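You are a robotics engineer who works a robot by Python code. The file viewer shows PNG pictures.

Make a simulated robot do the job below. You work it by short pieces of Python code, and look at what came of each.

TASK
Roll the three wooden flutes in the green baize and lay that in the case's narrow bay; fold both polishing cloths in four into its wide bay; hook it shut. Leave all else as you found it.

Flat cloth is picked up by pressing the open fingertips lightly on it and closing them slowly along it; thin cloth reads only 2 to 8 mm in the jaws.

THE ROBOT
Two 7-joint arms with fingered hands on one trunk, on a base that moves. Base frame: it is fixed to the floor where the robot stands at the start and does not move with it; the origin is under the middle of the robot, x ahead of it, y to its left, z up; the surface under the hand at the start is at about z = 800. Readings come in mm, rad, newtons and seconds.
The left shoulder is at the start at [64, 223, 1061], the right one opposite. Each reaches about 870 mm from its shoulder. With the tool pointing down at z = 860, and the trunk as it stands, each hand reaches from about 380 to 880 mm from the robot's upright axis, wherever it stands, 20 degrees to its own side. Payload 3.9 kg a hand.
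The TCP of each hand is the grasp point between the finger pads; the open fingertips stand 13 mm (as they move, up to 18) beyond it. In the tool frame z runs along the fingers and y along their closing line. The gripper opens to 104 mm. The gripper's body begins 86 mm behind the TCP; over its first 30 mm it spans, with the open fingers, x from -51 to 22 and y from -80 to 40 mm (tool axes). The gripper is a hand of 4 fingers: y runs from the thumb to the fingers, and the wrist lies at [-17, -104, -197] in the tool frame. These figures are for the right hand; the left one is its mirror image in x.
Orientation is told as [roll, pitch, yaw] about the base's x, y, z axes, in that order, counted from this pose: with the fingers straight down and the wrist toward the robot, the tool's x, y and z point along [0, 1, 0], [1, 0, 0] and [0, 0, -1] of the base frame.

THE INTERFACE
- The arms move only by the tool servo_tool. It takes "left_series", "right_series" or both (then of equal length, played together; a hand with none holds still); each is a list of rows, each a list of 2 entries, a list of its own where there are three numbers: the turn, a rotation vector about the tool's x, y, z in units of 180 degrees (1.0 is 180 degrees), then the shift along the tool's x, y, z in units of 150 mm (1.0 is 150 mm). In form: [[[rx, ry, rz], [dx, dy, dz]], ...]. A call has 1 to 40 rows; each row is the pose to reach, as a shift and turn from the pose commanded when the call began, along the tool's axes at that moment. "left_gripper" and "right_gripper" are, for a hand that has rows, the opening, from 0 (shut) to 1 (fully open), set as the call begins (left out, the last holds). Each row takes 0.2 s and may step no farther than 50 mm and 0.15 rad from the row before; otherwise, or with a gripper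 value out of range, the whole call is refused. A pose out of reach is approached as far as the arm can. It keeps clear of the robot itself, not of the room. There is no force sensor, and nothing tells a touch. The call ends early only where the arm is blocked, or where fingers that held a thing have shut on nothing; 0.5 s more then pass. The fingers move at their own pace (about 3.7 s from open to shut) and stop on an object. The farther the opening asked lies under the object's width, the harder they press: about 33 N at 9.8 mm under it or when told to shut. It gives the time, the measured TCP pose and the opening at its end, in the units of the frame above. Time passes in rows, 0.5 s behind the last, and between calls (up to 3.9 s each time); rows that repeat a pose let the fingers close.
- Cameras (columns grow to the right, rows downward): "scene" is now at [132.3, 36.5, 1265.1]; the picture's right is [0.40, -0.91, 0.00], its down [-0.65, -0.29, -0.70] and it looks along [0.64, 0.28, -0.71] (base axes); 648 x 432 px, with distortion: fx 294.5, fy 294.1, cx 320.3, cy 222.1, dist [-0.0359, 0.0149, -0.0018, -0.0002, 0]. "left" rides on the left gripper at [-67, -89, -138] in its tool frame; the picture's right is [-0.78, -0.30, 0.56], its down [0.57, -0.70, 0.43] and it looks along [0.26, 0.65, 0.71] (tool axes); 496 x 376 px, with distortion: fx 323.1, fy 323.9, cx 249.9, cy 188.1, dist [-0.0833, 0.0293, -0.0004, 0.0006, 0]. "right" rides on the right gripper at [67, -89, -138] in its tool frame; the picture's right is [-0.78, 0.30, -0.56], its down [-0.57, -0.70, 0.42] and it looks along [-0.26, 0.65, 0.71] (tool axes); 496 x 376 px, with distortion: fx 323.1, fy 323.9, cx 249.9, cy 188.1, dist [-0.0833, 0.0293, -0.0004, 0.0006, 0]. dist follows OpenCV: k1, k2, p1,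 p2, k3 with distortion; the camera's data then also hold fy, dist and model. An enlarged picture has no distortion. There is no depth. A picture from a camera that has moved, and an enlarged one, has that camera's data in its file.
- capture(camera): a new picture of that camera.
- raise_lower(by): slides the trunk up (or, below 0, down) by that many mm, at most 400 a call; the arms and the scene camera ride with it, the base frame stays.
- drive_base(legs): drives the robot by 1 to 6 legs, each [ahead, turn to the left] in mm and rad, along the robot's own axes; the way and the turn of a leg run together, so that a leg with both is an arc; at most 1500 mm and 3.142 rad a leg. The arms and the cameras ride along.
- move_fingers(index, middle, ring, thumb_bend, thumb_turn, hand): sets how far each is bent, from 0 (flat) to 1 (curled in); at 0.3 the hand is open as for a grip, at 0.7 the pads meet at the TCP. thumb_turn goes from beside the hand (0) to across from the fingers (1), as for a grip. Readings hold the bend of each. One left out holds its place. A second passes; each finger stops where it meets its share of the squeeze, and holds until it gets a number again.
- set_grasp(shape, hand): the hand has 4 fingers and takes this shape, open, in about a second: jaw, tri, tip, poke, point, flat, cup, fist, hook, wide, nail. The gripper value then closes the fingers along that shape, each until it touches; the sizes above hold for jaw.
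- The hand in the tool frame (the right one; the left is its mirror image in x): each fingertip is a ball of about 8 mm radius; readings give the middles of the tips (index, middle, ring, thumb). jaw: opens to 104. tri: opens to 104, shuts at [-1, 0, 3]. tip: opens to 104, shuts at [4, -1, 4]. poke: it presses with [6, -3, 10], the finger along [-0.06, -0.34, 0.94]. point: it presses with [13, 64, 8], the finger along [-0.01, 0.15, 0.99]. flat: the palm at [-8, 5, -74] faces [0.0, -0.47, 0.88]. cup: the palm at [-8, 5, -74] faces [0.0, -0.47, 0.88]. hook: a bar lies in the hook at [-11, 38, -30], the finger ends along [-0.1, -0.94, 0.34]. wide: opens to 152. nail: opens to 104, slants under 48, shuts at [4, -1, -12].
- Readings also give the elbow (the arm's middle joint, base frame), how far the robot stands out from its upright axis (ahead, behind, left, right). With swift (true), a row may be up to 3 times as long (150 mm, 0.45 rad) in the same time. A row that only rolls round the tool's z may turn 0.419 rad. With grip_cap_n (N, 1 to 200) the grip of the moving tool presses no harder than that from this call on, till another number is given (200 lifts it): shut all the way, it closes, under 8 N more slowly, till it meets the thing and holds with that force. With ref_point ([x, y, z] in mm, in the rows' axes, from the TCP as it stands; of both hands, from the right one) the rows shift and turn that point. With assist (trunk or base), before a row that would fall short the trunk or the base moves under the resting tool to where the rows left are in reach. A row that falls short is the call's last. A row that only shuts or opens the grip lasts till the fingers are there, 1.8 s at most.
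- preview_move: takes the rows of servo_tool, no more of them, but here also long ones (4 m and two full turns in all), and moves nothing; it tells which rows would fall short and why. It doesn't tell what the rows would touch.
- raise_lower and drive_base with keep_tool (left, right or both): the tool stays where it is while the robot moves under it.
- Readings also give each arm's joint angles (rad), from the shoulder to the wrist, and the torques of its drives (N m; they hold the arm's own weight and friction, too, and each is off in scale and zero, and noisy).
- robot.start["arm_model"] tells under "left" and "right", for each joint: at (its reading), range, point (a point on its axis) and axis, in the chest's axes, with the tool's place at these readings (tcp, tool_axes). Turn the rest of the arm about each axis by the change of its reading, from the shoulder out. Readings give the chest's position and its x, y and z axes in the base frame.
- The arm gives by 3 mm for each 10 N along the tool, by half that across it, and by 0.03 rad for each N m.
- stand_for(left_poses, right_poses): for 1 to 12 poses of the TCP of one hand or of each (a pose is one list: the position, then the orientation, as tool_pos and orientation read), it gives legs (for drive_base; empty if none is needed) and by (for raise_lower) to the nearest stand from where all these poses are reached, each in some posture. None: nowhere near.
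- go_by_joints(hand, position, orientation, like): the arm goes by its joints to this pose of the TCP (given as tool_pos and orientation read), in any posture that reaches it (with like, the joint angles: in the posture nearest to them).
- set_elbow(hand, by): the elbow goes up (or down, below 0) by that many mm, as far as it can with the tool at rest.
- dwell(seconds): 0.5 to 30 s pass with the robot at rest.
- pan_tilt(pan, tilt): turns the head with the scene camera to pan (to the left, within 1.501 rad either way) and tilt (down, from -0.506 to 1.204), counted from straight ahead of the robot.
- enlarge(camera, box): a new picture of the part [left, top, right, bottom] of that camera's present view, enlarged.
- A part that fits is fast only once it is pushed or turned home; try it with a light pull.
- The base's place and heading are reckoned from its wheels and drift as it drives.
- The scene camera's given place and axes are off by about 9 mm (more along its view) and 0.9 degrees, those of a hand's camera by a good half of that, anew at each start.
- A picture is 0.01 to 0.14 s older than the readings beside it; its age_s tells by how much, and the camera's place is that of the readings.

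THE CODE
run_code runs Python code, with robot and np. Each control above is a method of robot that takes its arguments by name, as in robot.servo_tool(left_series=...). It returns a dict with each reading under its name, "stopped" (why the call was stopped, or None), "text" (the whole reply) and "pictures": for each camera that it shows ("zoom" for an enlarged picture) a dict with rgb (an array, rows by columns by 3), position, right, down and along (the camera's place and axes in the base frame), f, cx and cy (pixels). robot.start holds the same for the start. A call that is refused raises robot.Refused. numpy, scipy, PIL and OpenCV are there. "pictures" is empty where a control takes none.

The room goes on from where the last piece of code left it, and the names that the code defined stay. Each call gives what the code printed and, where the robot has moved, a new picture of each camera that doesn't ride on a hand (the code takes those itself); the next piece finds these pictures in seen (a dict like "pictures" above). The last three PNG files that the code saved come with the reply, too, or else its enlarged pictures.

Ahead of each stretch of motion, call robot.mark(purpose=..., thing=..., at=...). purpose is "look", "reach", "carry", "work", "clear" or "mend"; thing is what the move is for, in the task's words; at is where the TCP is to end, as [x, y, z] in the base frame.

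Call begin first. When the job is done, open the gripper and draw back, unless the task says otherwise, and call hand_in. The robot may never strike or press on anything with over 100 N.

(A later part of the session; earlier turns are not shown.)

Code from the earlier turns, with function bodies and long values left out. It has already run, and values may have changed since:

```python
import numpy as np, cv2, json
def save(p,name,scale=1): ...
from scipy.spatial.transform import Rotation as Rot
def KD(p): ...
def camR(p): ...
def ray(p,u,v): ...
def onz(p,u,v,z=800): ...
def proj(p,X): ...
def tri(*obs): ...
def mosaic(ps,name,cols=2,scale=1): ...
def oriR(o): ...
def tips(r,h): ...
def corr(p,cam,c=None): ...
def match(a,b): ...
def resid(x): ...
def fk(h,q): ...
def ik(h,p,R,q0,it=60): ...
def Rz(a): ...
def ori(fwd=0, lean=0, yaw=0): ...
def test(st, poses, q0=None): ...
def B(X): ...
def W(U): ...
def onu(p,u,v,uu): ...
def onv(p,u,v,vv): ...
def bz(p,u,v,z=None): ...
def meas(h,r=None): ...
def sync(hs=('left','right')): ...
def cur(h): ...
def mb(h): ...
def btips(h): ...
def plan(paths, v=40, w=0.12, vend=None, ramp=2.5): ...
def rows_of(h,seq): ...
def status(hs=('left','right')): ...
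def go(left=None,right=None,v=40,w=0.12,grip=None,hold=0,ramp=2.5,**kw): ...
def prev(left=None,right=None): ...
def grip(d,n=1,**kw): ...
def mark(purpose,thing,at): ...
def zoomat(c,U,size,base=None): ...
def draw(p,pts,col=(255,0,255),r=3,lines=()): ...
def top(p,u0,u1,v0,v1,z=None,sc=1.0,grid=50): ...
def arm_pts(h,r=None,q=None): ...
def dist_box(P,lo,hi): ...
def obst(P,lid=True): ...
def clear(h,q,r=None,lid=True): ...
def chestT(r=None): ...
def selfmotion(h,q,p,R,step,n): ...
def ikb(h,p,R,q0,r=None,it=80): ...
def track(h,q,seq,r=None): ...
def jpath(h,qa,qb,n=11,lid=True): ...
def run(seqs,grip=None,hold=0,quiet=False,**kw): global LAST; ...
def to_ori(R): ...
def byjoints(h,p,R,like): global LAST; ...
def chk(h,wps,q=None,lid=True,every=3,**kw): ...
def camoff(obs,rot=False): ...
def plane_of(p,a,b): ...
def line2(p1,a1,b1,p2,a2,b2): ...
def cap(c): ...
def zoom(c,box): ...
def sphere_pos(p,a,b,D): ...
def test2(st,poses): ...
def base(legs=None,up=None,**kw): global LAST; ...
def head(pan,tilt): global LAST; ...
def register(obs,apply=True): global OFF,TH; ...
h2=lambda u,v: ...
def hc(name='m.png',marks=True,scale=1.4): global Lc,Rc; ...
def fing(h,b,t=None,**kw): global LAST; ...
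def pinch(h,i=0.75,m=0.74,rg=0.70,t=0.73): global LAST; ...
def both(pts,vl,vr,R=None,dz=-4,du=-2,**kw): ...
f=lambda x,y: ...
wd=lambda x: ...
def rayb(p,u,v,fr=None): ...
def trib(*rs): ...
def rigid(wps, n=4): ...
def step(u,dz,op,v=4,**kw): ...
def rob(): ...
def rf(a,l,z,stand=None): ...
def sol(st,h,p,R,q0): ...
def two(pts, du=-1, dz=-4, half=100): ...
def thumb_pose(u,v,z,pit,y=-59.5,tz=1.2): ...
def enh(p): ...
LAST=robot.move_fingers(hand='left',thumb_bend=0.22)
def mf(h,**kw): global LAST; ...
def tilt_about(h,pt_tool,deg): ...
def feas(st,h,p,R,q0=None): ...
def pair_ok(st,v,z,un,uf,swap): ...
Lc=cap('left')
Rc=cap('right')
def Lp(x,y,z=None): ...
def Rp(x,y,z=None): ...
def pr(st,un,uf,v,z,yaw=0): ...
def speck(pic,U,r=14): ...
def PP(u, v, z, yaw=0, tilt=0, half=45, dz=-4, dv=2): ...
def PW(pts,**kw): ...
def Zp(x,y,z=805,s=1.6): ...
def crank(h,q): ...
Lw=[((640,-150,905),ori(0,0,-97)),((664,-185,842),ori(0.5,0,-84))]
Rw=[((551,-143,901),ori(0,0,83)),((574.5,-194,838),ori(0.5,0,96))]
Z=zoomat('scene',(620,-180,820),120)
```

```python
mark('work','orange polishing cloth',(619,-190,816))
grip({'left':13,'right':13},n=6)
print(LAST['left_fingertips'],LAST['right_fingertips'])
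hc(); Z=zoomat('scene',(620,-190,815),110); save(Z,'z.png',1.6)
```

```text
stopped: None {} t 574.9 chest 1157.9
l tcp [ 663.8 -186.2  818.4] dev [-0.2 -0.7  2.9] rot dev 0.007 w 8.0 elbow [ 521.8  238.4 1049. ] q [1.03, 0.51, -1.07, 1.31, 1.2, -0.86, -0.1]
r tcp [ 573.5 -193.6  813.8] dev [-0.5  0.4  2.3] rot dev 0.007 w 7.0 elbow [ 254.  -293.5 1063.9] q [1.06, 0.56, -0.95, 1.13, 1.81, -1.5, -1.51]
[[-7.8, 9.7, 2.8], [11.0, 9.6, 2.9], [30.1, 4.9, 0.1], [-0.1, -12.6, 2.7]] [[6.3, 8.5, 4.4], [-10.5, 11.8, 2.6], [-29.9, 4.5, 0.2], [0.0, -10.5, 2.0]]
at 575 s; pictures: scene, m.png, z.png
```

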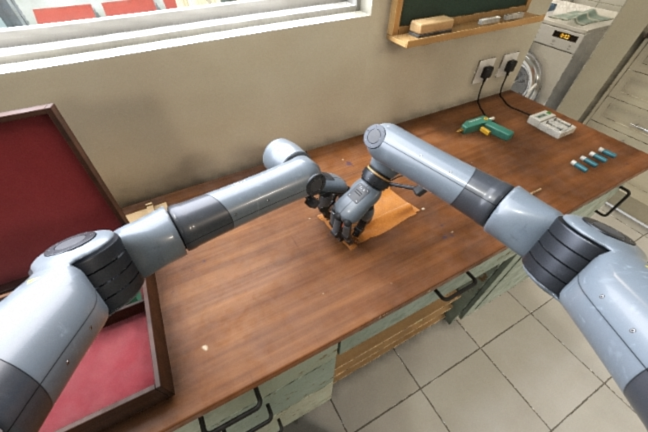

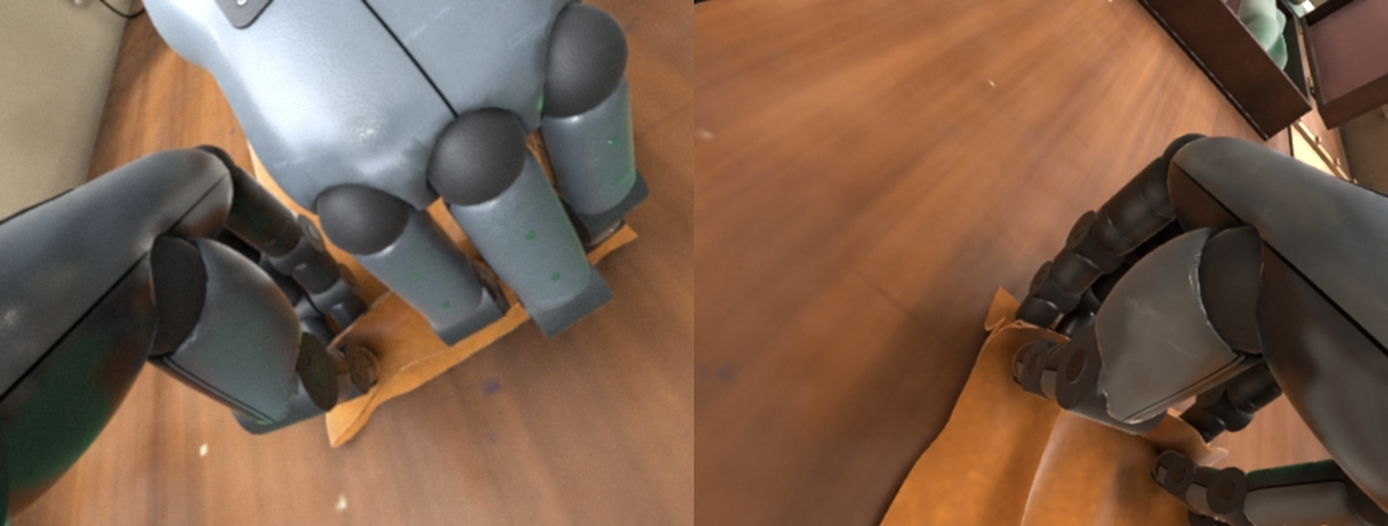

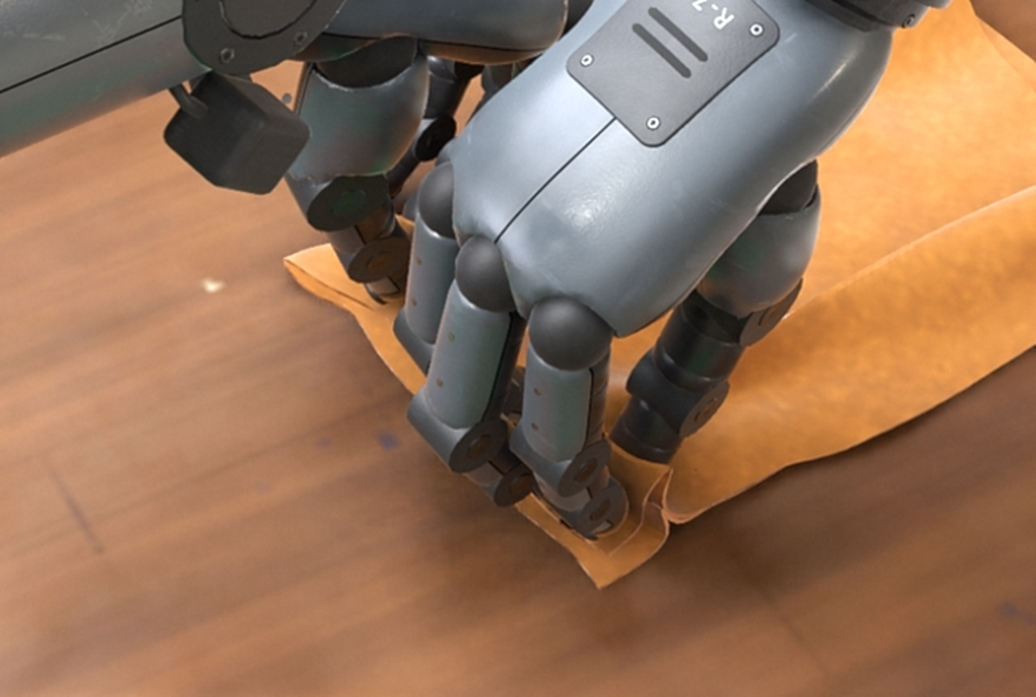

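```python
pinch('left'); pinch('right')
mark('carry','orange polishing cloth',(619,-194,862))
go(left=[((664,-190,864),ori(0.5,0,-84))],right=[((574,-198.5,860),ori(0.5,0,96))],v=12)
hc(); Z=zoomat('scene',(620,-210,830),130); save(Z,'z.png',1.6)
```

```text
None 2.7 [[-6.1, 5.8, 0.6], [11.1, 3.0, -1.2], [30.0, 7.5, 0.8], [-1.0, -11.0, 2.8]] [0.72, 0.73, 0.7, 0.69, 1.0] [-0.2 -0.2  3.3]
None 3.5 [[7.1, 7.1, 1.3], [-11.5, 5.1, -0.3], [-29.2, 8.1, 0.3], [0.0, -10.0, 3.1]] [0.71, 0.72, 0.7, 0.7, 1.0] [-0.1  0.5  3.5]
stopped: None {} t 578.6 chest 1157.7
l tcp [ 664.2 -190.4  864. ] dev [ 0.2 -0.4  0. ] rot dev 0.007 w 2.1 elbow [ 528.8  240.1 1066.1] q [1.08, 0.54, -1.03, 1.36, 1.22, -0.94, -0.07]
r tcp [ 574.  -199.3  860.1] dev [ 0.  -0.8  0.1] rot dev 0.004 w 2.2 elbow [ 250.3 -305.  1080. ] q [1.1, 0.61, -0.91, 1.2, 1.84, -1.56, -1.44]
at 579 s; pictures: scene, m.png, z.png
```

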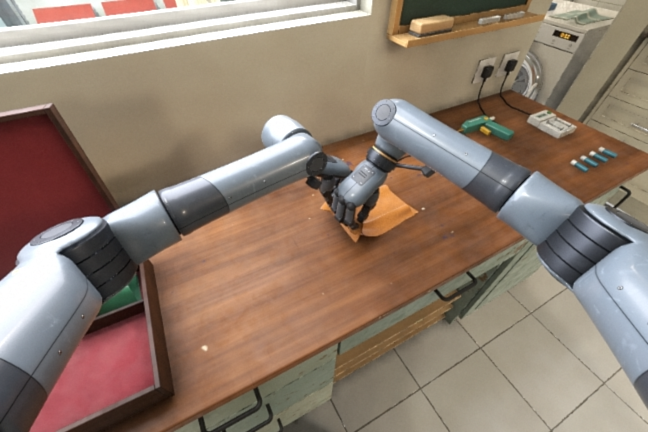

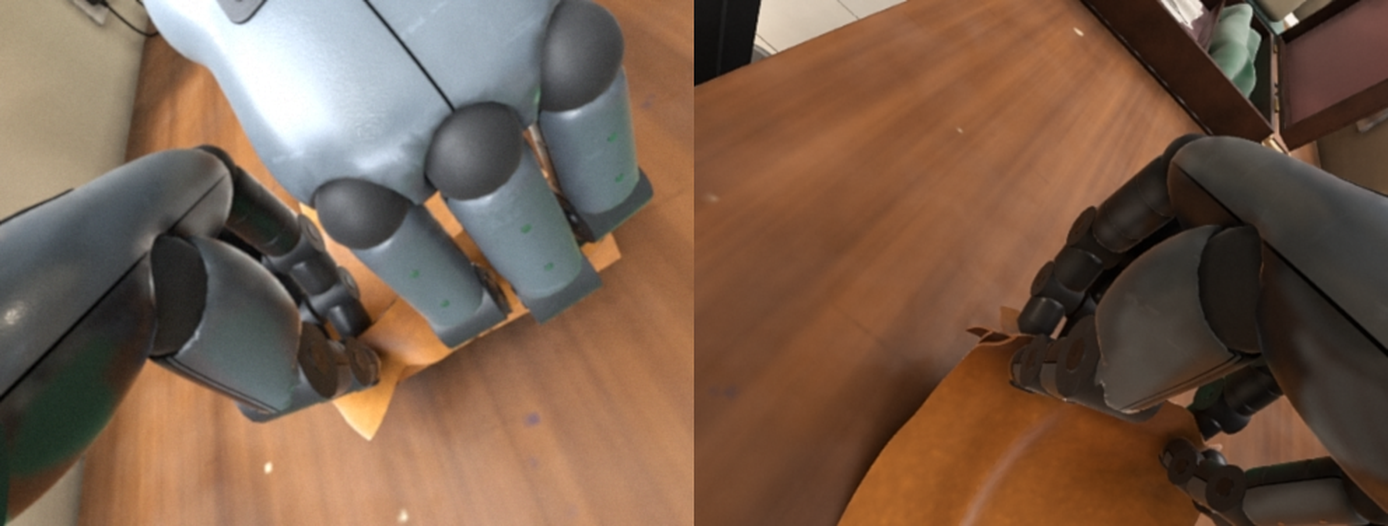

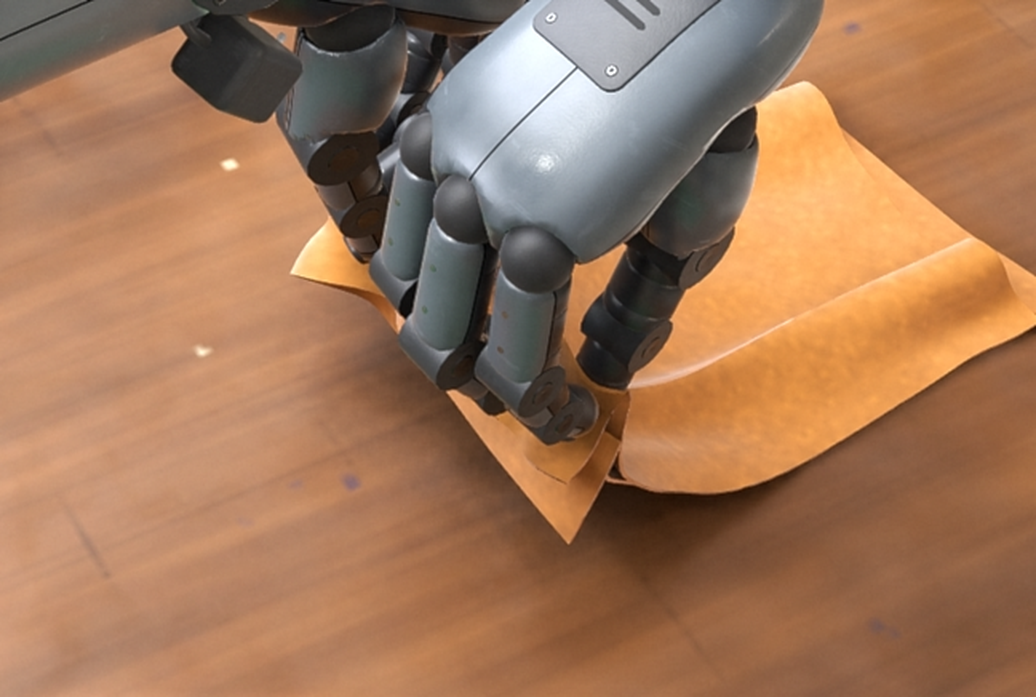

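```python
c,hd=rob(); HB=0.20
tg=np.array([526,435.]); rel=Rz(-HB)[:2,:2]@(tg-c); now=c+Rz(hd)[:2,:2]@rel; yw=np.degrees(hd-HB); print(rel,now,yw)
Lw,Rw=PW([(616,-170,950,2),(612,-70,1045,-14),(now[0],now[1],1105,yw)],dv=1)
chk('left',Lw);chk('right',Rw)
mark('carry','orange polishing cloth',(now[0],now[1],1105))
go(left=Lw,right=Rw,v=22,w=0.08)
head(0.35,0.80)
S=cap('scene'); Z=zoomat('scene',(610,90,980),200); save(Z,'z.png',1.6); hc()
```

```text
[496.  205.2] [615.6  91.5] -38.62163536268752
0 [ 663.6 -188.6  878.4] [1.1, 0.56, -1.01, 1.39, 1.23, -0.97, -0.06] mg 0.96 el [ 531.5  242.6 1071.1] {'case': 172, 'bench': 189, 'wall': 240, 'lid': 187}
3 [ 659.9 -155.5  973.7] [1.17, 0.69, -0.9, 1.54, 1.41, -1.15, -0.14] mg 0.86 el [ 545.8  270.5 1109.7] {'case': 211, 'bench': 268, 'wall': 233, 'lid': 177}
6 [ 655.5  -76.7 1047.7] [1.17, 0.88, -0.72, 1.64, 1.71, -1.36, -0.43] mg 0.65 el [ 549.1  321.3 1137.4] {'case': 238, 'bench': 295, 'wall': 212, 'lid': 165}
9 [ 651.9   21.2 1094.5] [1.12, 1.05, -0.55, 1.66, 1.99, -1.62, -0.74] mg 0.39 el [ 540.3  371.4 1154.7] {'case': 256, 'bench': 313, 'wall': 189, 'lid': 159}
11 [ 650.8   63.4 1105. ] [1.09, 1.12, -0.49, 1.66, 2.09, -1.72, -0.87] mg 0.28 el [ 534.   390.7 1159.1] {'case': 260, 'bench': 317, 'wall': 181, 'lid': 144}
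0 [ 573.4 -196.1  874.9] [1.11, 0.63, -0.9, 1.24, 1.84, -1.56, -1.39] mg 0.45 el [ 248.3 -309.  1085.2] {'case': 495, 'bench': 185, 'wall': 313, 'lid': 483}
3 [ 570.3 -153.4  970.2] [1.18, 0.71, -0.83, 1.47, 1.9, -1.54, -1.07] mg 0.47 el [ 243.4 -323.2 1116. ] {'case': 496, 'bench': 281, 'wall': 326, 'lid': 461}
6 [ 568.6  -63.7 1038.1] [1.28, 0.7, -0.84, 1.7, 1.83, -1.39, -0.6] mg 0.62 el [ 255.4 -317.9 1140.5] {'case': 464, 'bench': 320, 'wall': 346, 'lid': 395}
9 [ 573.2   39.9 1082.7] [1.44, 0.58, -0.92, 1.79, 1.65, -1.25, -0.08] mg 0.72 el [ 289.7 -285.2 1172.1] {'case': 426, 'bench': 341, 'wall': 360, 'lid': 323}
12 [ 581.1  120.4 1101. ] [1.58, 0.43, -1.01, 1.75, 1.49, -1.2, 0.29] mg 0.76 el [ 320.2 -238.5 1198.7] {'case': 398, 'bench': 361, 'wall': 365, 'lid': 274}
stopped: None {} t 583.4 chest 1157.6
l tcp [ 649.7   64.  1105.6] dev [-1.   0.6  0.6] rot dev 0.005 w 2.0 elbow [ 534.7  390.3 1157.1] q [1.09, 1.11, -0.48, 1.66, 2.08, -1.74, -0.86]
r tcp [ 581.1  120.4 1101.2] dev [0.1 0.1 0.2] rot dev 0.005 w 2.2 elbow [ 320.6 -238.  1197.8] q [1.58, 0.43, -1.0, 1.75, 1.49, -1.21, 0.28]
at 588 s; pictures: scene, z.png, m.png
```

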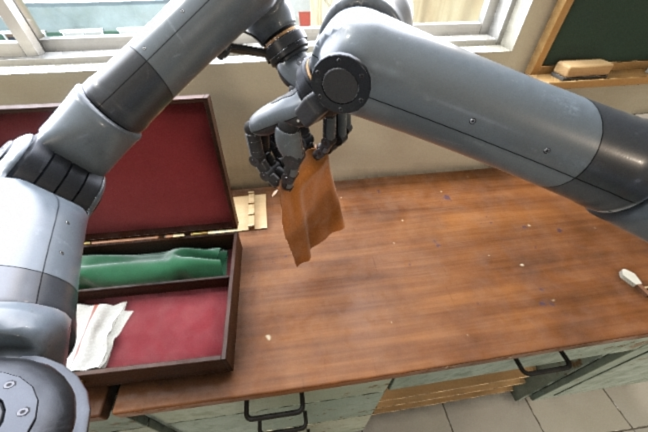

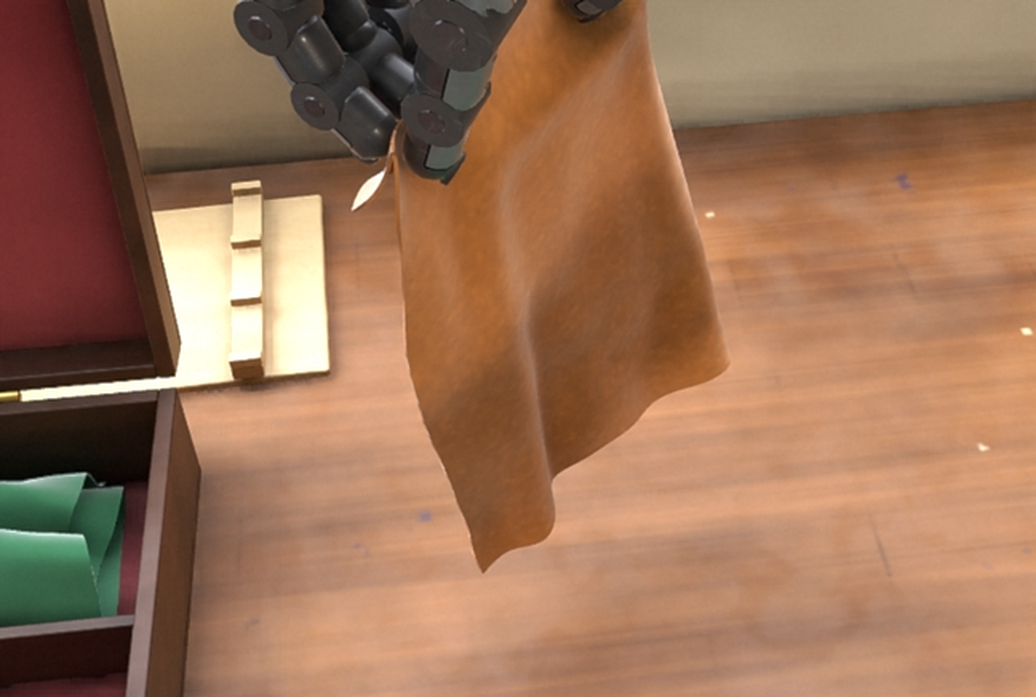

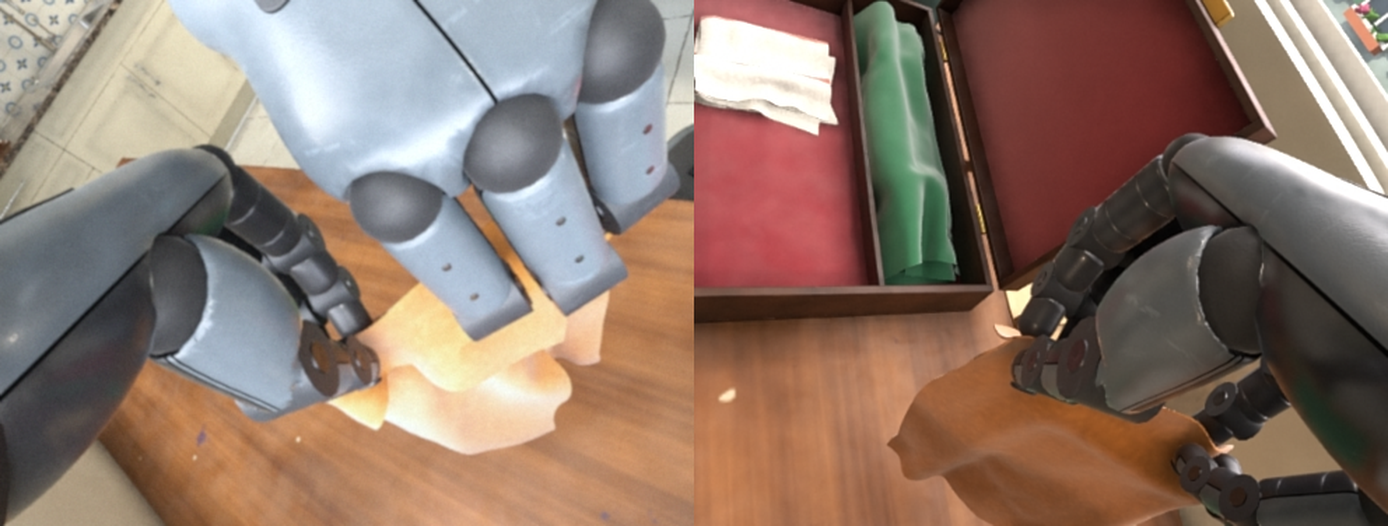

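```python
print('near',trib(rayb(Z,484/1.6,573/1.6),rayb(Rc,(888-694)/1.4,445/1.4)))
print('near2',trib(rayb(Z,552/1.6,535/1.6),rayb(Rc,(908-694)/1.4,478/1.4)))
for p in ((470,454),(553,428),(570,392),(598,363)):
    print(p,'far?',trib(rayb(Z,729/1.6,366/1.6),rayb(Lc,p[0]/1.4,p[1]/1.4)),Lp(*p,895))
a=zoom('left',[220,170,470,360]); b=zoom('right',[120,200,400,376]); mosaic([a,b],'a.png')
```

```text
near (array([578.2, 109.3, 894. ]), [0.5, 0.5])
near2 (array([585.7,  83.5, 903.3]), [0.4, 0.4])
(470, 454) far? (array([681.2,  16.1, 872.6]), [22.4, 22.4]) [675.9  48.  895. ]
(553, 428) far? (array([635.9,  53.6, 922.4]), [47.3, 47.3]) [635.   95.8 895. ]
(570, 392) far? (array([612.7,  60.6, 947.8]), [48.4, 48.4]) [607.4  98.5 895. ]
(598, 363) far? (array([593.6,  70.3, 970.4]), [52.8, 52.8]) [581.8 109.6 895. ]
at 593 s; pictures: a.png
```

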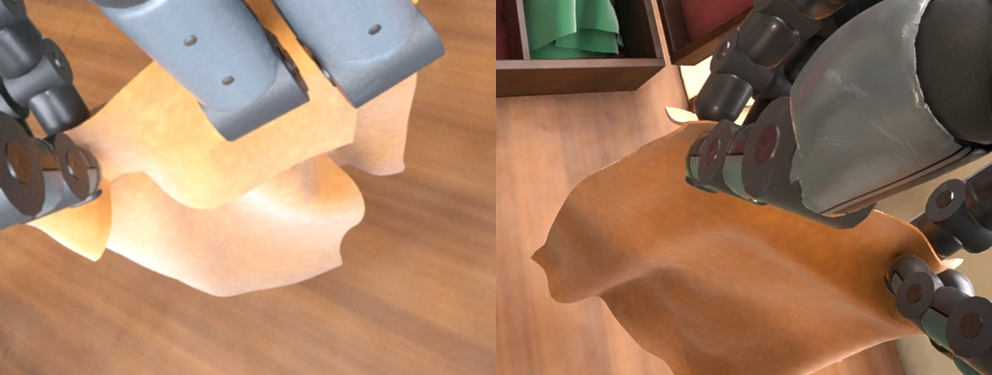

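```python
print('far corner',Zp(729,366,897),Zp(640,415,897))
mark('carry','orange polishing cloth',(526,435,1105))
base(legs=[[0,0.70]])
S=cap('scene'); save(S,'s.png',2)
obs=[]
for U in [(880.4,-36.5),(489.3,179.7)]:
    z=zoomat('scene',(U[0],U[1],797),45); x,y,s=speck(z,U,150); print(U,x,y,s,bz(z,x,y)); obs.append((z,x,y,U))
za=zoomat('scene',(437,678,854),50); zb=zoomat('scene',(437,244.5,854),50); mosaic([za,zb],'a.png')
```

```text
far corner [669.2  -0.8 897. ] [646.7  40.5 897. ]
None
robot [ 84.2 135.1] heading 0.204 chest 1157.7 [630.0, 240.0, 510.0, 300.0]
(880.4, -36.5) 448.09756346283046 285.63980761226725 110.72020638788518 [875.7 -55.9 797. ]
(489.3, 179.7) 403.91794804143944 257.9014873596398 95.1020378371008 [490.  168.1 797. ]
at 598 s; pictures: scene, s.png, a.png
```

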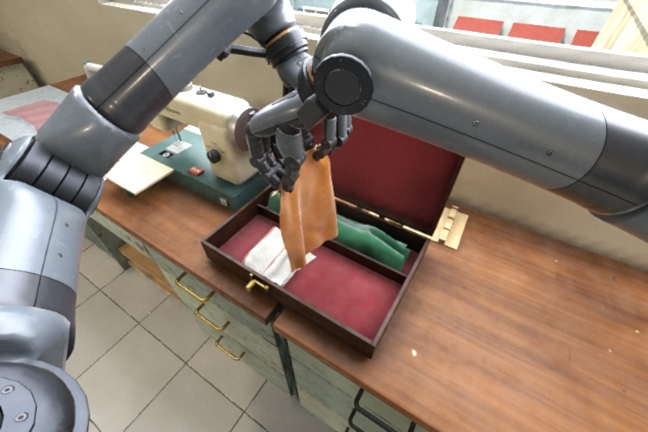

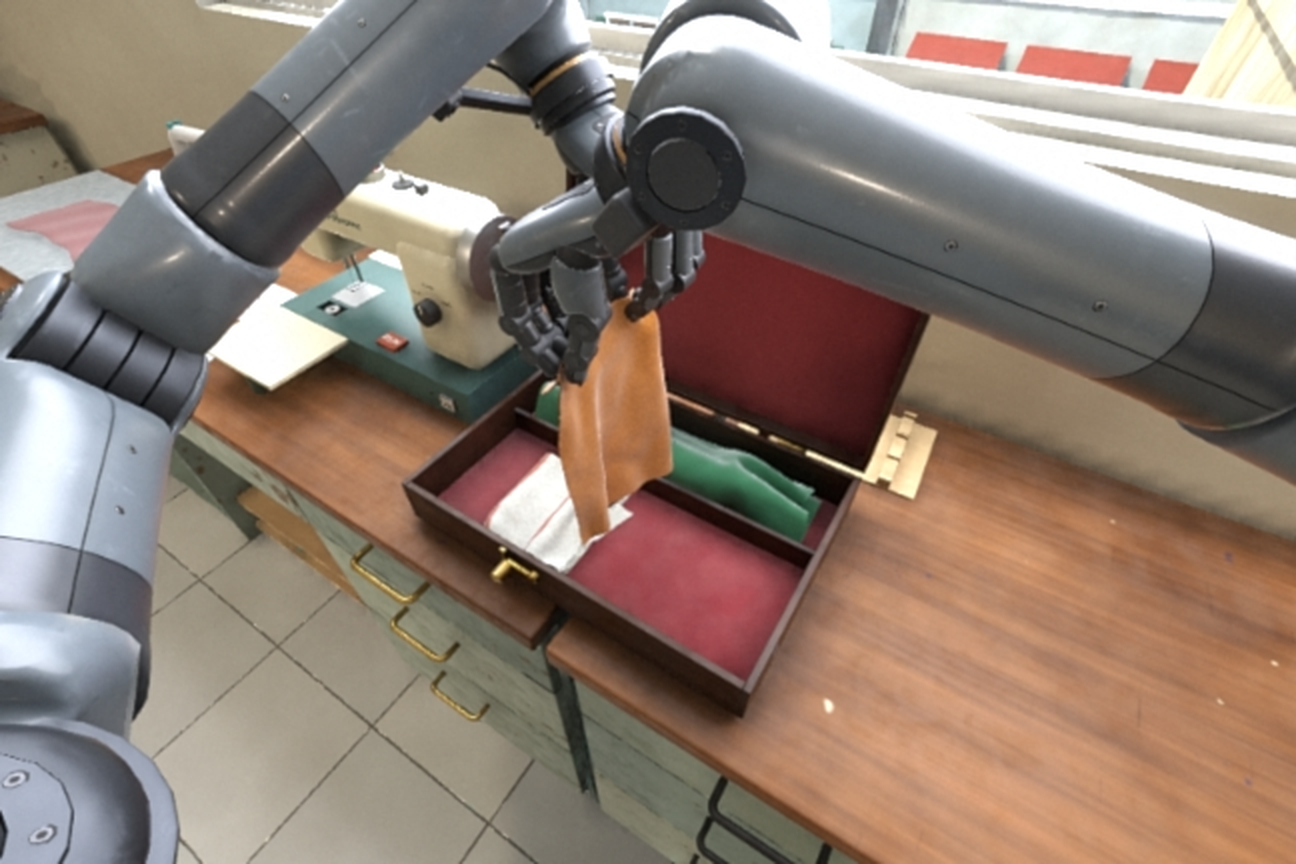

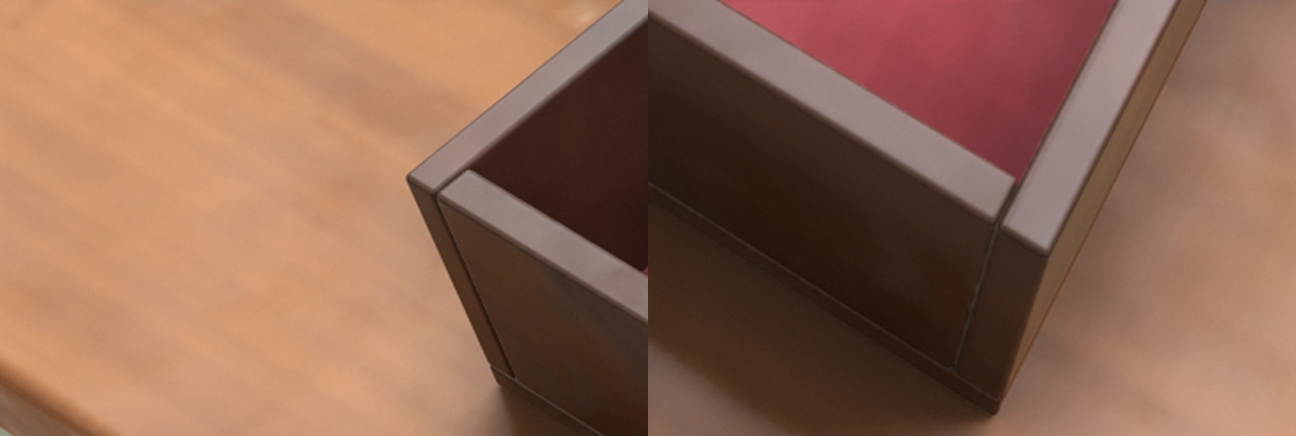

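```python
register(obs+[(za,407,177,(437,678,854)),(zb,1046-648,255,(437,244.5,854))]); print(rob(),cur('left')[0],cur('right')[0])
print(np.degrees(Rot.from_matrix(cur('left')[1]@ori(0,0,-90).T).as_rotvec()))
Z1=zoomat('scene',(535,430,910),110); save(Z1,'z1.png',1.4); p1=(cur('left')[0]+cur('right')[0])/2
yw=np.degrees(Rot.from_matrix(cur('left')[1]@ori(0,0,-90).T).as_rotvec())[2]
Lw,Rw=PW([(516,492,1045,yw)],dv=1)
go(left=Lw,right=Rw,v=18,w=0.08)
p2=(cur('left')[0]+cur('right')[0])/2
Z=zoomat('scene',(525,475,860),110); save(Z,'z.png',1.4); hc()
```

```text
dTH -0.0257 OFF [-11.    2.2   0. ] scale 1.0046 res [[0.3, 0.5], [0.8, -1.6], [-0.8, 3.7], [-0.4, -2.7]]
(array([ 84.7, 134.5]), np.float64(0.2296565030835348)) [ 561.6  445.6 1105.8] [ 473.   443.3 1101. ]
[0.3 0.1 1.5]
stopped: None {} t 599.6 chest 1157.7
l tcp [ 560.5  493.6 1044.3] dev [-0.5  0.5 -0.7] rot dev 0.006 w 1.8 elbow [ 239.9  629.5 1134.9] q [0.94, 1.15, -0.47, 1.63, 2.03, -1.71, -1.03]
r tcp [ 471.7  492.2 1040.5] dev [ 0.7  0.3 -0.5] rot dev 0.004 w 2.2 elbow [ 495.1   40.2 1174.2] q [1.55, 0.28, -1.12, 1.61, 1.38, -1.1, 0.28]
at 600 s; pictures: scene, z1.png, z.png, m.png
```

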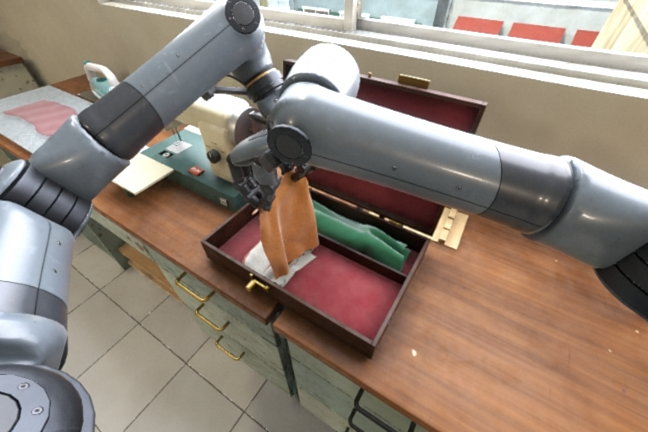

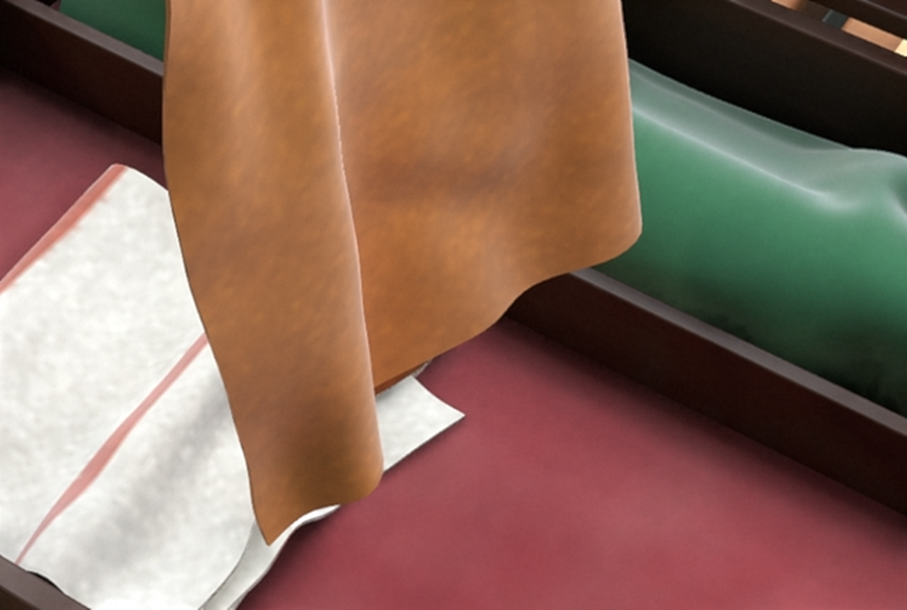

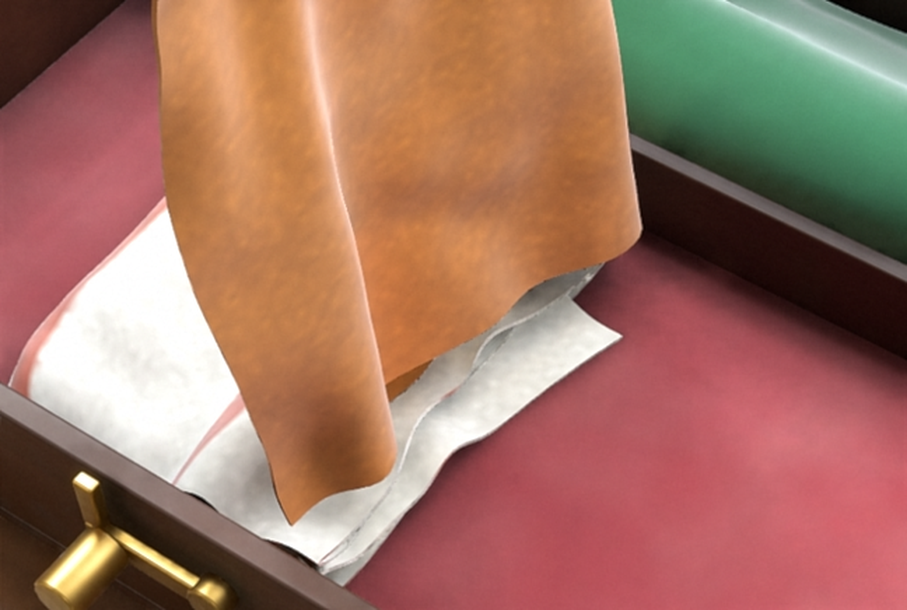

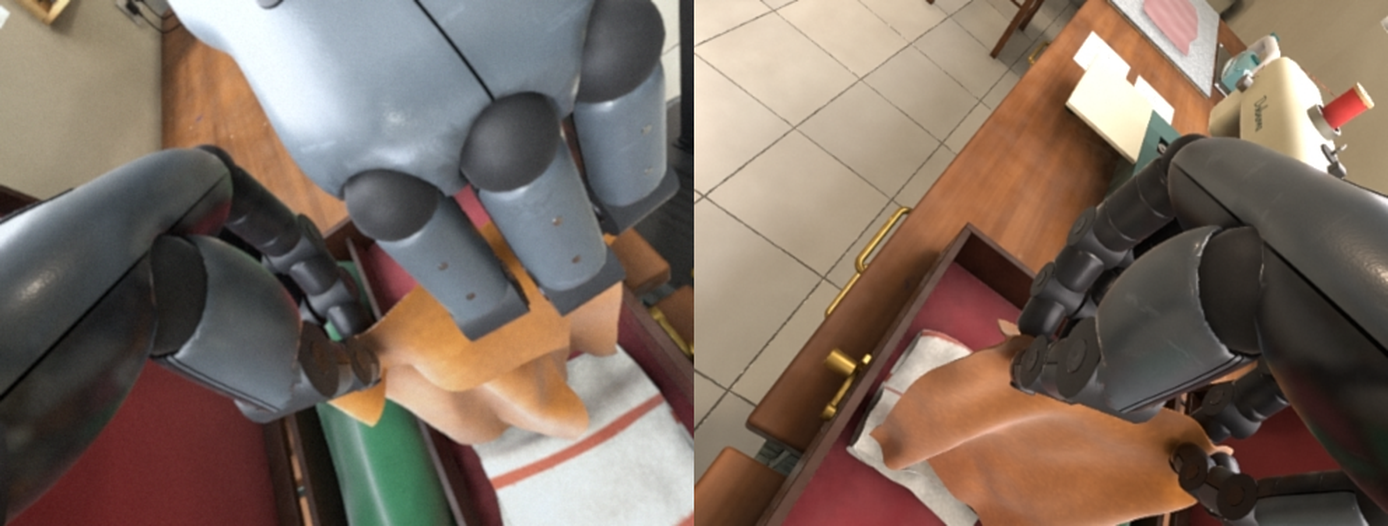

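```python
def sh(r,d): return (r[0]+d,r[1])
d=p2-p1
print('far',trib(sh(rayb(Z1,638/1.4,240/1.4),d),rayb(Z,638/1.4,241/1.4)))
print('near',trib(sh(rayb(Z1,269/1.4,545/1.4),d),rayb(Z,292/1.4,525/1.4)),trib(rayb(Z,292/1.4,525/1.4),rayb(Rc,(869-694)/1.4,436/1.4)))
print('mid',trib(sh(rayb(Z1,522/1.4,293/1.4),d),rayb(Z,528/1.4,292/1.4)))
print([Lp(*p,825) for p in ((617,352),(585,432),(505,425),(470,443))])
a=zoom('left',[220,170,470,360]); save(a,'a.png',1.8)
```

```text
far (array([584.3, 455.2, 839.6]), [0.4, 0.4])
near (array([461. , 481.5, 833.3]), [0.7, 0.7]) (array([464.1, 483.2, 827. ]), [1.1, 1.1])
mid (array([548. , 467.3, 846.8]), [0.4, 0.4])
[array([464.2, 481.8, 825. ]), array([512.4, 518.2, 825. ]), array([559.6, 489.4, 825. ]), array([590.1, 489.2, 825. ])]
at 600 s; pictures: a.png
```

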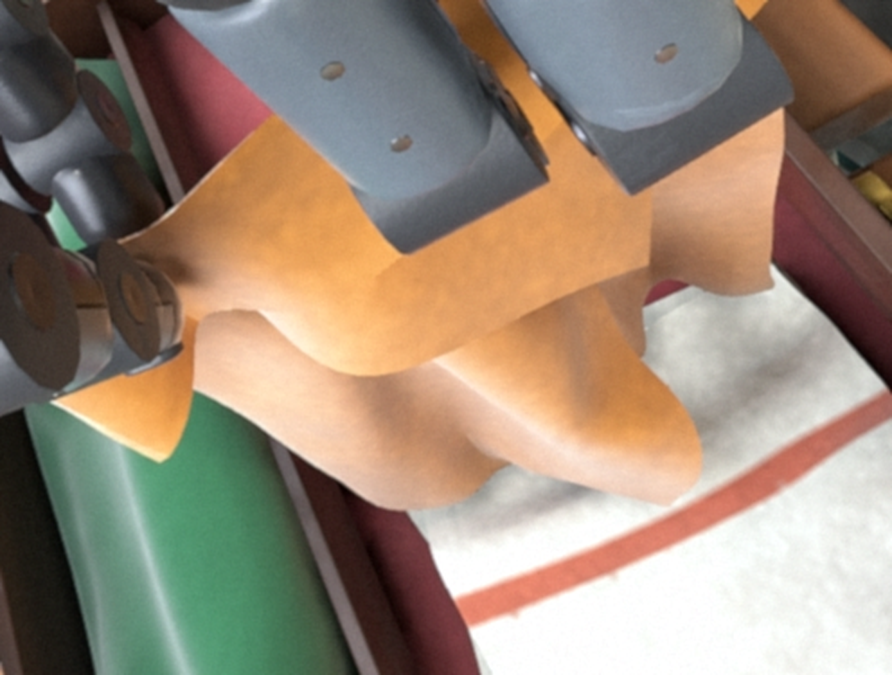

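```python
for nm,p in (('flap corner',(650,265)),('flap edge top',(650,200)),('flap mid',(370,375)),('lobe r1',(600,295)),('lobe r2',(645,360)),('lobe r3',(700,460)),('lobe tip',(678,503)),('lobe l',(505,462)),('lobe top',(440,360)),('top near edge',(785,110)),('top near corner',(770,290))):
    o,dd=rayb(a,p[0]/1.8,p[1]/1.8)
    print(nm,[ (o+dd*((vv-o[1])/dd[1])).round().tolist() for vv in (492,505,520)])
b=zoom('right',[160,180,330,300]); save(b,'b.png',1.6)
Z2=zoomat('scene',(480,495,1010),70); save(Z2,'z2.png',1.4)
print(LAST['right_fingertips'],LAST['right_width'],LAST['left_fingertips'],LAST['left_width'])
```

```text
flap corner [[489.0, 492.0, 917.0], [489.0, 505.0, 955.0], [490.0, 520.0, 999.0]]
flap edge top [[482.0, 492.0, 950.0], [483.0, 505.0, 983.0], [485.0, 520.0, 1022.0]]
flap mid [[552.0, 492.0, 941.0], [543.0, 505.0, 976.0], [533.0, 520.0, 1016.0]]
lobe r1 [[502.0, 492.0, 915.0], [500.0, 505.0, 954.0], [498.0, 520.0, 998.0]]
lobe r2 [[504.0, 492.0, 854.0], [502.0, 505.0, 901.0], [500.0, 520.0, 956.0]]
lobe r3 [[513.0, 492.0, 711.0], [510.0, 505.0, 780.0], [506.0, 520.0, 858.0]]
lobe tip [[532.0, 492.0, 656.0], [526.0, 505.0, 733.0], [519.0, 520.0, 821.0]]
lobe l [[555.0, 492.0, 827.0], [546.0, 505.0, 879.0], [535.0, 520.0, 938.0]]
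lobe top [[539.0, 492.0, 928.0], [532.0, 505.0, 965.0], [524.0, 520.0, 1007.0]]
top near edge [[453.0, 492.0, 956.0], [459.0, 505.0, 988.0], [465.0, 520.0, 1026.0]]
top near corner [[468.0, 492.0, 858.0], [471.0, 505.0, 905.0], [475.0, 520.0, 959.0]]
[[6.6, 2.9, -1.4], [-10.8, 3.0, -0.7], [-29.2, 8.1, 0.3], [-0.2, -12.2, 3.8]] 2.2 [[-7.4, 4.3, -0.1], [10.0, 1.9, -2.2], [30.0, 7.5, 0.8], [-1.2, -11.5, 3.3]] 1.8
at 600 s; pictures: b.png, z2.png
```

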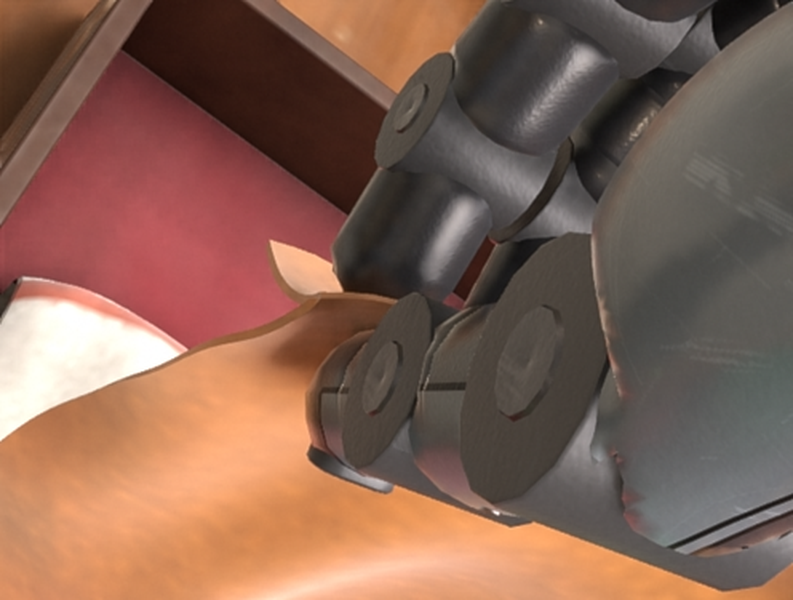

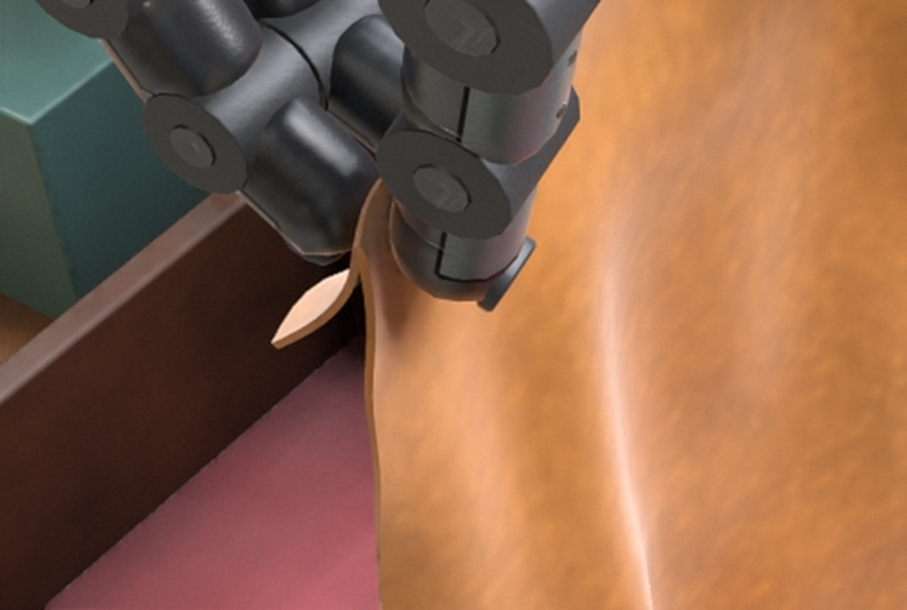

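```python
CL=np.array([561.,420,1100])
def RP(th,r=89,adv=0,dv=0,c=None,side=0):
    c=CL if c is None else c
    Q=Rot.from_euler('y',-np.radians(th)).as_matrix(); R=Q@ori(0,0,90)
    return (c+[0,dv,-4]+Q@[-r,0,-adv],R)
LP=(CL,ori(0,0,-90))
chk('right',[RP(10),RP(30),RP(50),RP(65,adv=20)],every=2); chk('left',[LP])
prev(left=[LP]*4,right=[RP(10),RP(30),RP(50),RP(65,adv=20)])
```

```text
0 [ 471.1  478.4 1049.3] [1.55, 0.33, -1.11, 1.67, 1.37, -1.12, 0.3] mg 0.73 el [ 499.1   28.4 1177.7] {'case': 303, 'bench': 336, 'wall': 416, 'lid': 258}
2 [ 473.1  420.5 1080.3] [1.55, 0.52, -1.08, 1.95, 1.29, -1.19, 0.4] mg 0.57 el [ 509.4  -23.4 1196.3] {'case': 335, 'bench': 354, 'wall': 406, 'lid': 285}
4 [ 479.4  420.  1063.3] [1.58, 0.52, -1.21, 2.04, 1.03, -1.2, 0.47] mg 0.48 el [ 508.8  -21.3 1201.9] {'case': 311, 'bench': 360, 'wall': 406, 'lid': 309}
6 [ 488.8  420.  1043.7] [1.6, 0.5, -1.36, 2.08, 0.74, -1.23, 0.54] mg 0.43 el [ 507.8  -13.5 1201.3] {'case': 273, 'bench': 319, 'wall': 407, 'lid': 321}
8 [ 503.9  420.  1027.8] [1.62, 0.46, -1.51, 2.08, 0.47, -1.29, 0.59] mg 0.43 el [ 506.2   -2.8 1198.1] {'case': 226, 'bench': 269, 'wall': 409, 'lid': 318}
10 [ 533.1  420.  1010.9] [1.62, 0.43, -1.66, 2.01, 0.22, -1.31, 0.61] mg 0.50 el [ 505.2    3.9 1190.8] {'case': 172, 'bench': 216, 'wall': 410, 'lid': 309}
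11 [ 541.5  420.  1006.9] [1.61, 0.43, -1.69, 1.99, 0.17, -1.31, 0.62] mg 0.52 el [ 505.1    5.1 1188.6] {'case': 158, 'bench': 203, 'wall': 410, 'lid': 305}
0 [ 561.   481.  1054.2] [0.96, 1.14, -0.47, 1.64, 2.04, -1.71, -1.0] mg 0.30 el [ 244.9  628.2 1137. ] {'case': 294, 'bench': 321, 'wall': 337, 'lid': 171}
3 [ 561.  420. 1100.] [1.08, 1.08, -0.48, 1.71, 2.07, -1.71, -0.83] mg 0.30 el [ 270.5  615.7 1150.6] {'case': 295, 'bench': 325, 'wall': 334, 'lid': 186}
every row is in reach
left fingertips at the last pose, as now bent (base frame): [[369.0, 581.0, 1100.0], [385.0, 591.0, 1102.0], [405.0, 591.0, 1100.0], [369.0, 598.0, 1097.0]]
right fingertips at the last pose, as now bent (base frame): [[351.0, 583.0, 1001.0], [358.0, 586.0, 1017.0], [365.0, 594.0, 1034.0], [363.0, 571.0, 1005.0]]
at 600 s; pictures: scene
```

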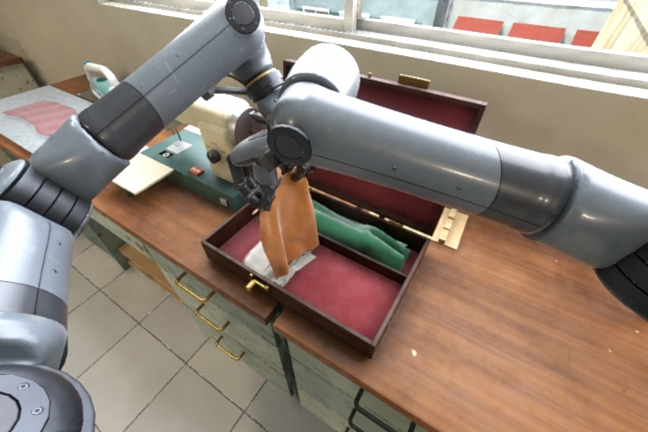

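```python
mark('mend','orange polishing cloth',RP(28)[0])
go(left=[(CL+[0,30,-10],ori(0,0,-90)),LP],right=[RP(6,c=CL+[0,30,-10]),RP(28)],v=18,w=0.07)
Z=zoomat('scene',(510,425,1020),130); save(Z,'z.png',1.6); hc()
```

```text
stopped: None {} t 602.8 chest 1155.9
l tcp [ 560.4  420.4 1099.8] dev [-0.6  0.4 -0.2] rot dev 0.003 w 1.8 elbow [ 269.5  617.  1152. ] q [1.09, 1.09, -0.5, 1.71, 2.07, -1.7, -0.83]
r tcp [ 482.1  419.9 1054.9] dev [-0.3 -0.1  0.7] rot dev 0.006 w 2.1 elbow [ 508.5  -20.  1201. ] q [1.59, 0.52, -1.26, 2.06, 0.92, -1.2, 0.5]
at 605 s; pictures: scene, z.png, m.png
```

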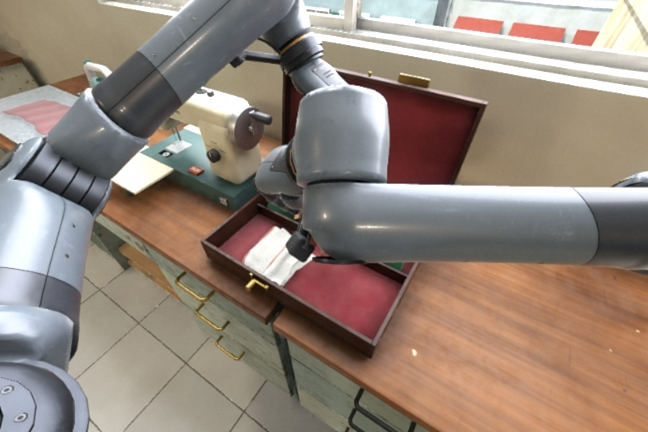

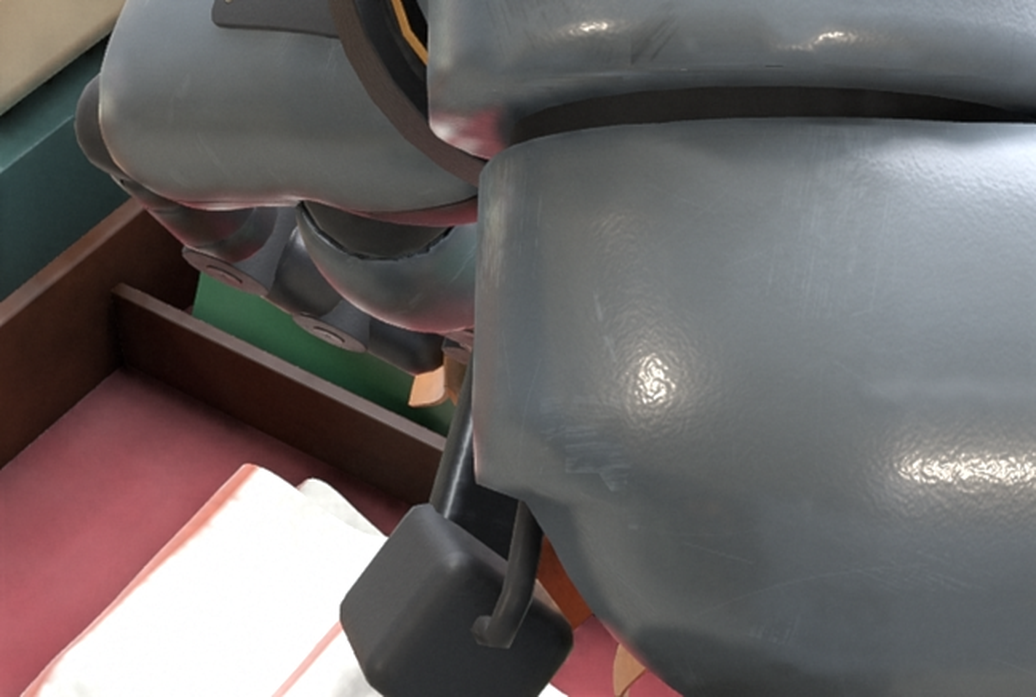

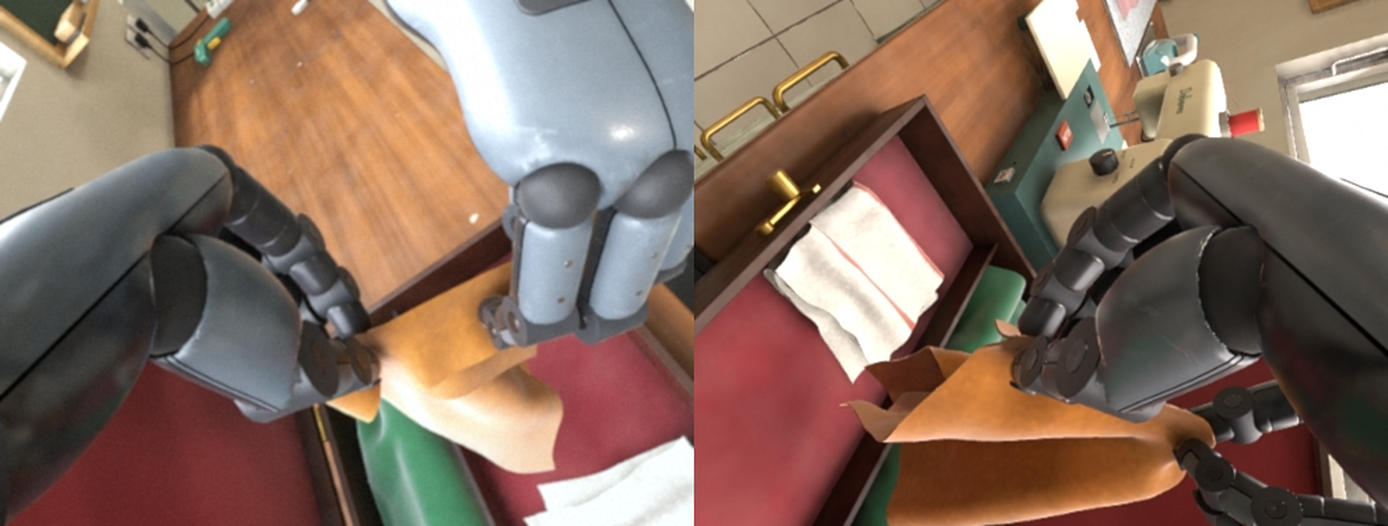

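```python
a=zoom('left',[230,170,450,350]); b=zoom('right',[90,190,330,372]); save(a,'a.png',2); save(b,'b.png',2)
print(btips('right'),btips('left'))
```

```text
[[ 475.6  422.8 1053.1]
 [ 491.3  422.9 1060.6]
 [ 508.   428.  1068.3]
 [ 484.1  407.7 1051.6]] [[ 553.   416.1 1099.9]
 [ 570.4  418.5 1102. ]
 [ 590.4  413.  1099. ]
 [ 559.2  431.9 1096.5]]
at 605 s; pictures: a.png, b.png
```

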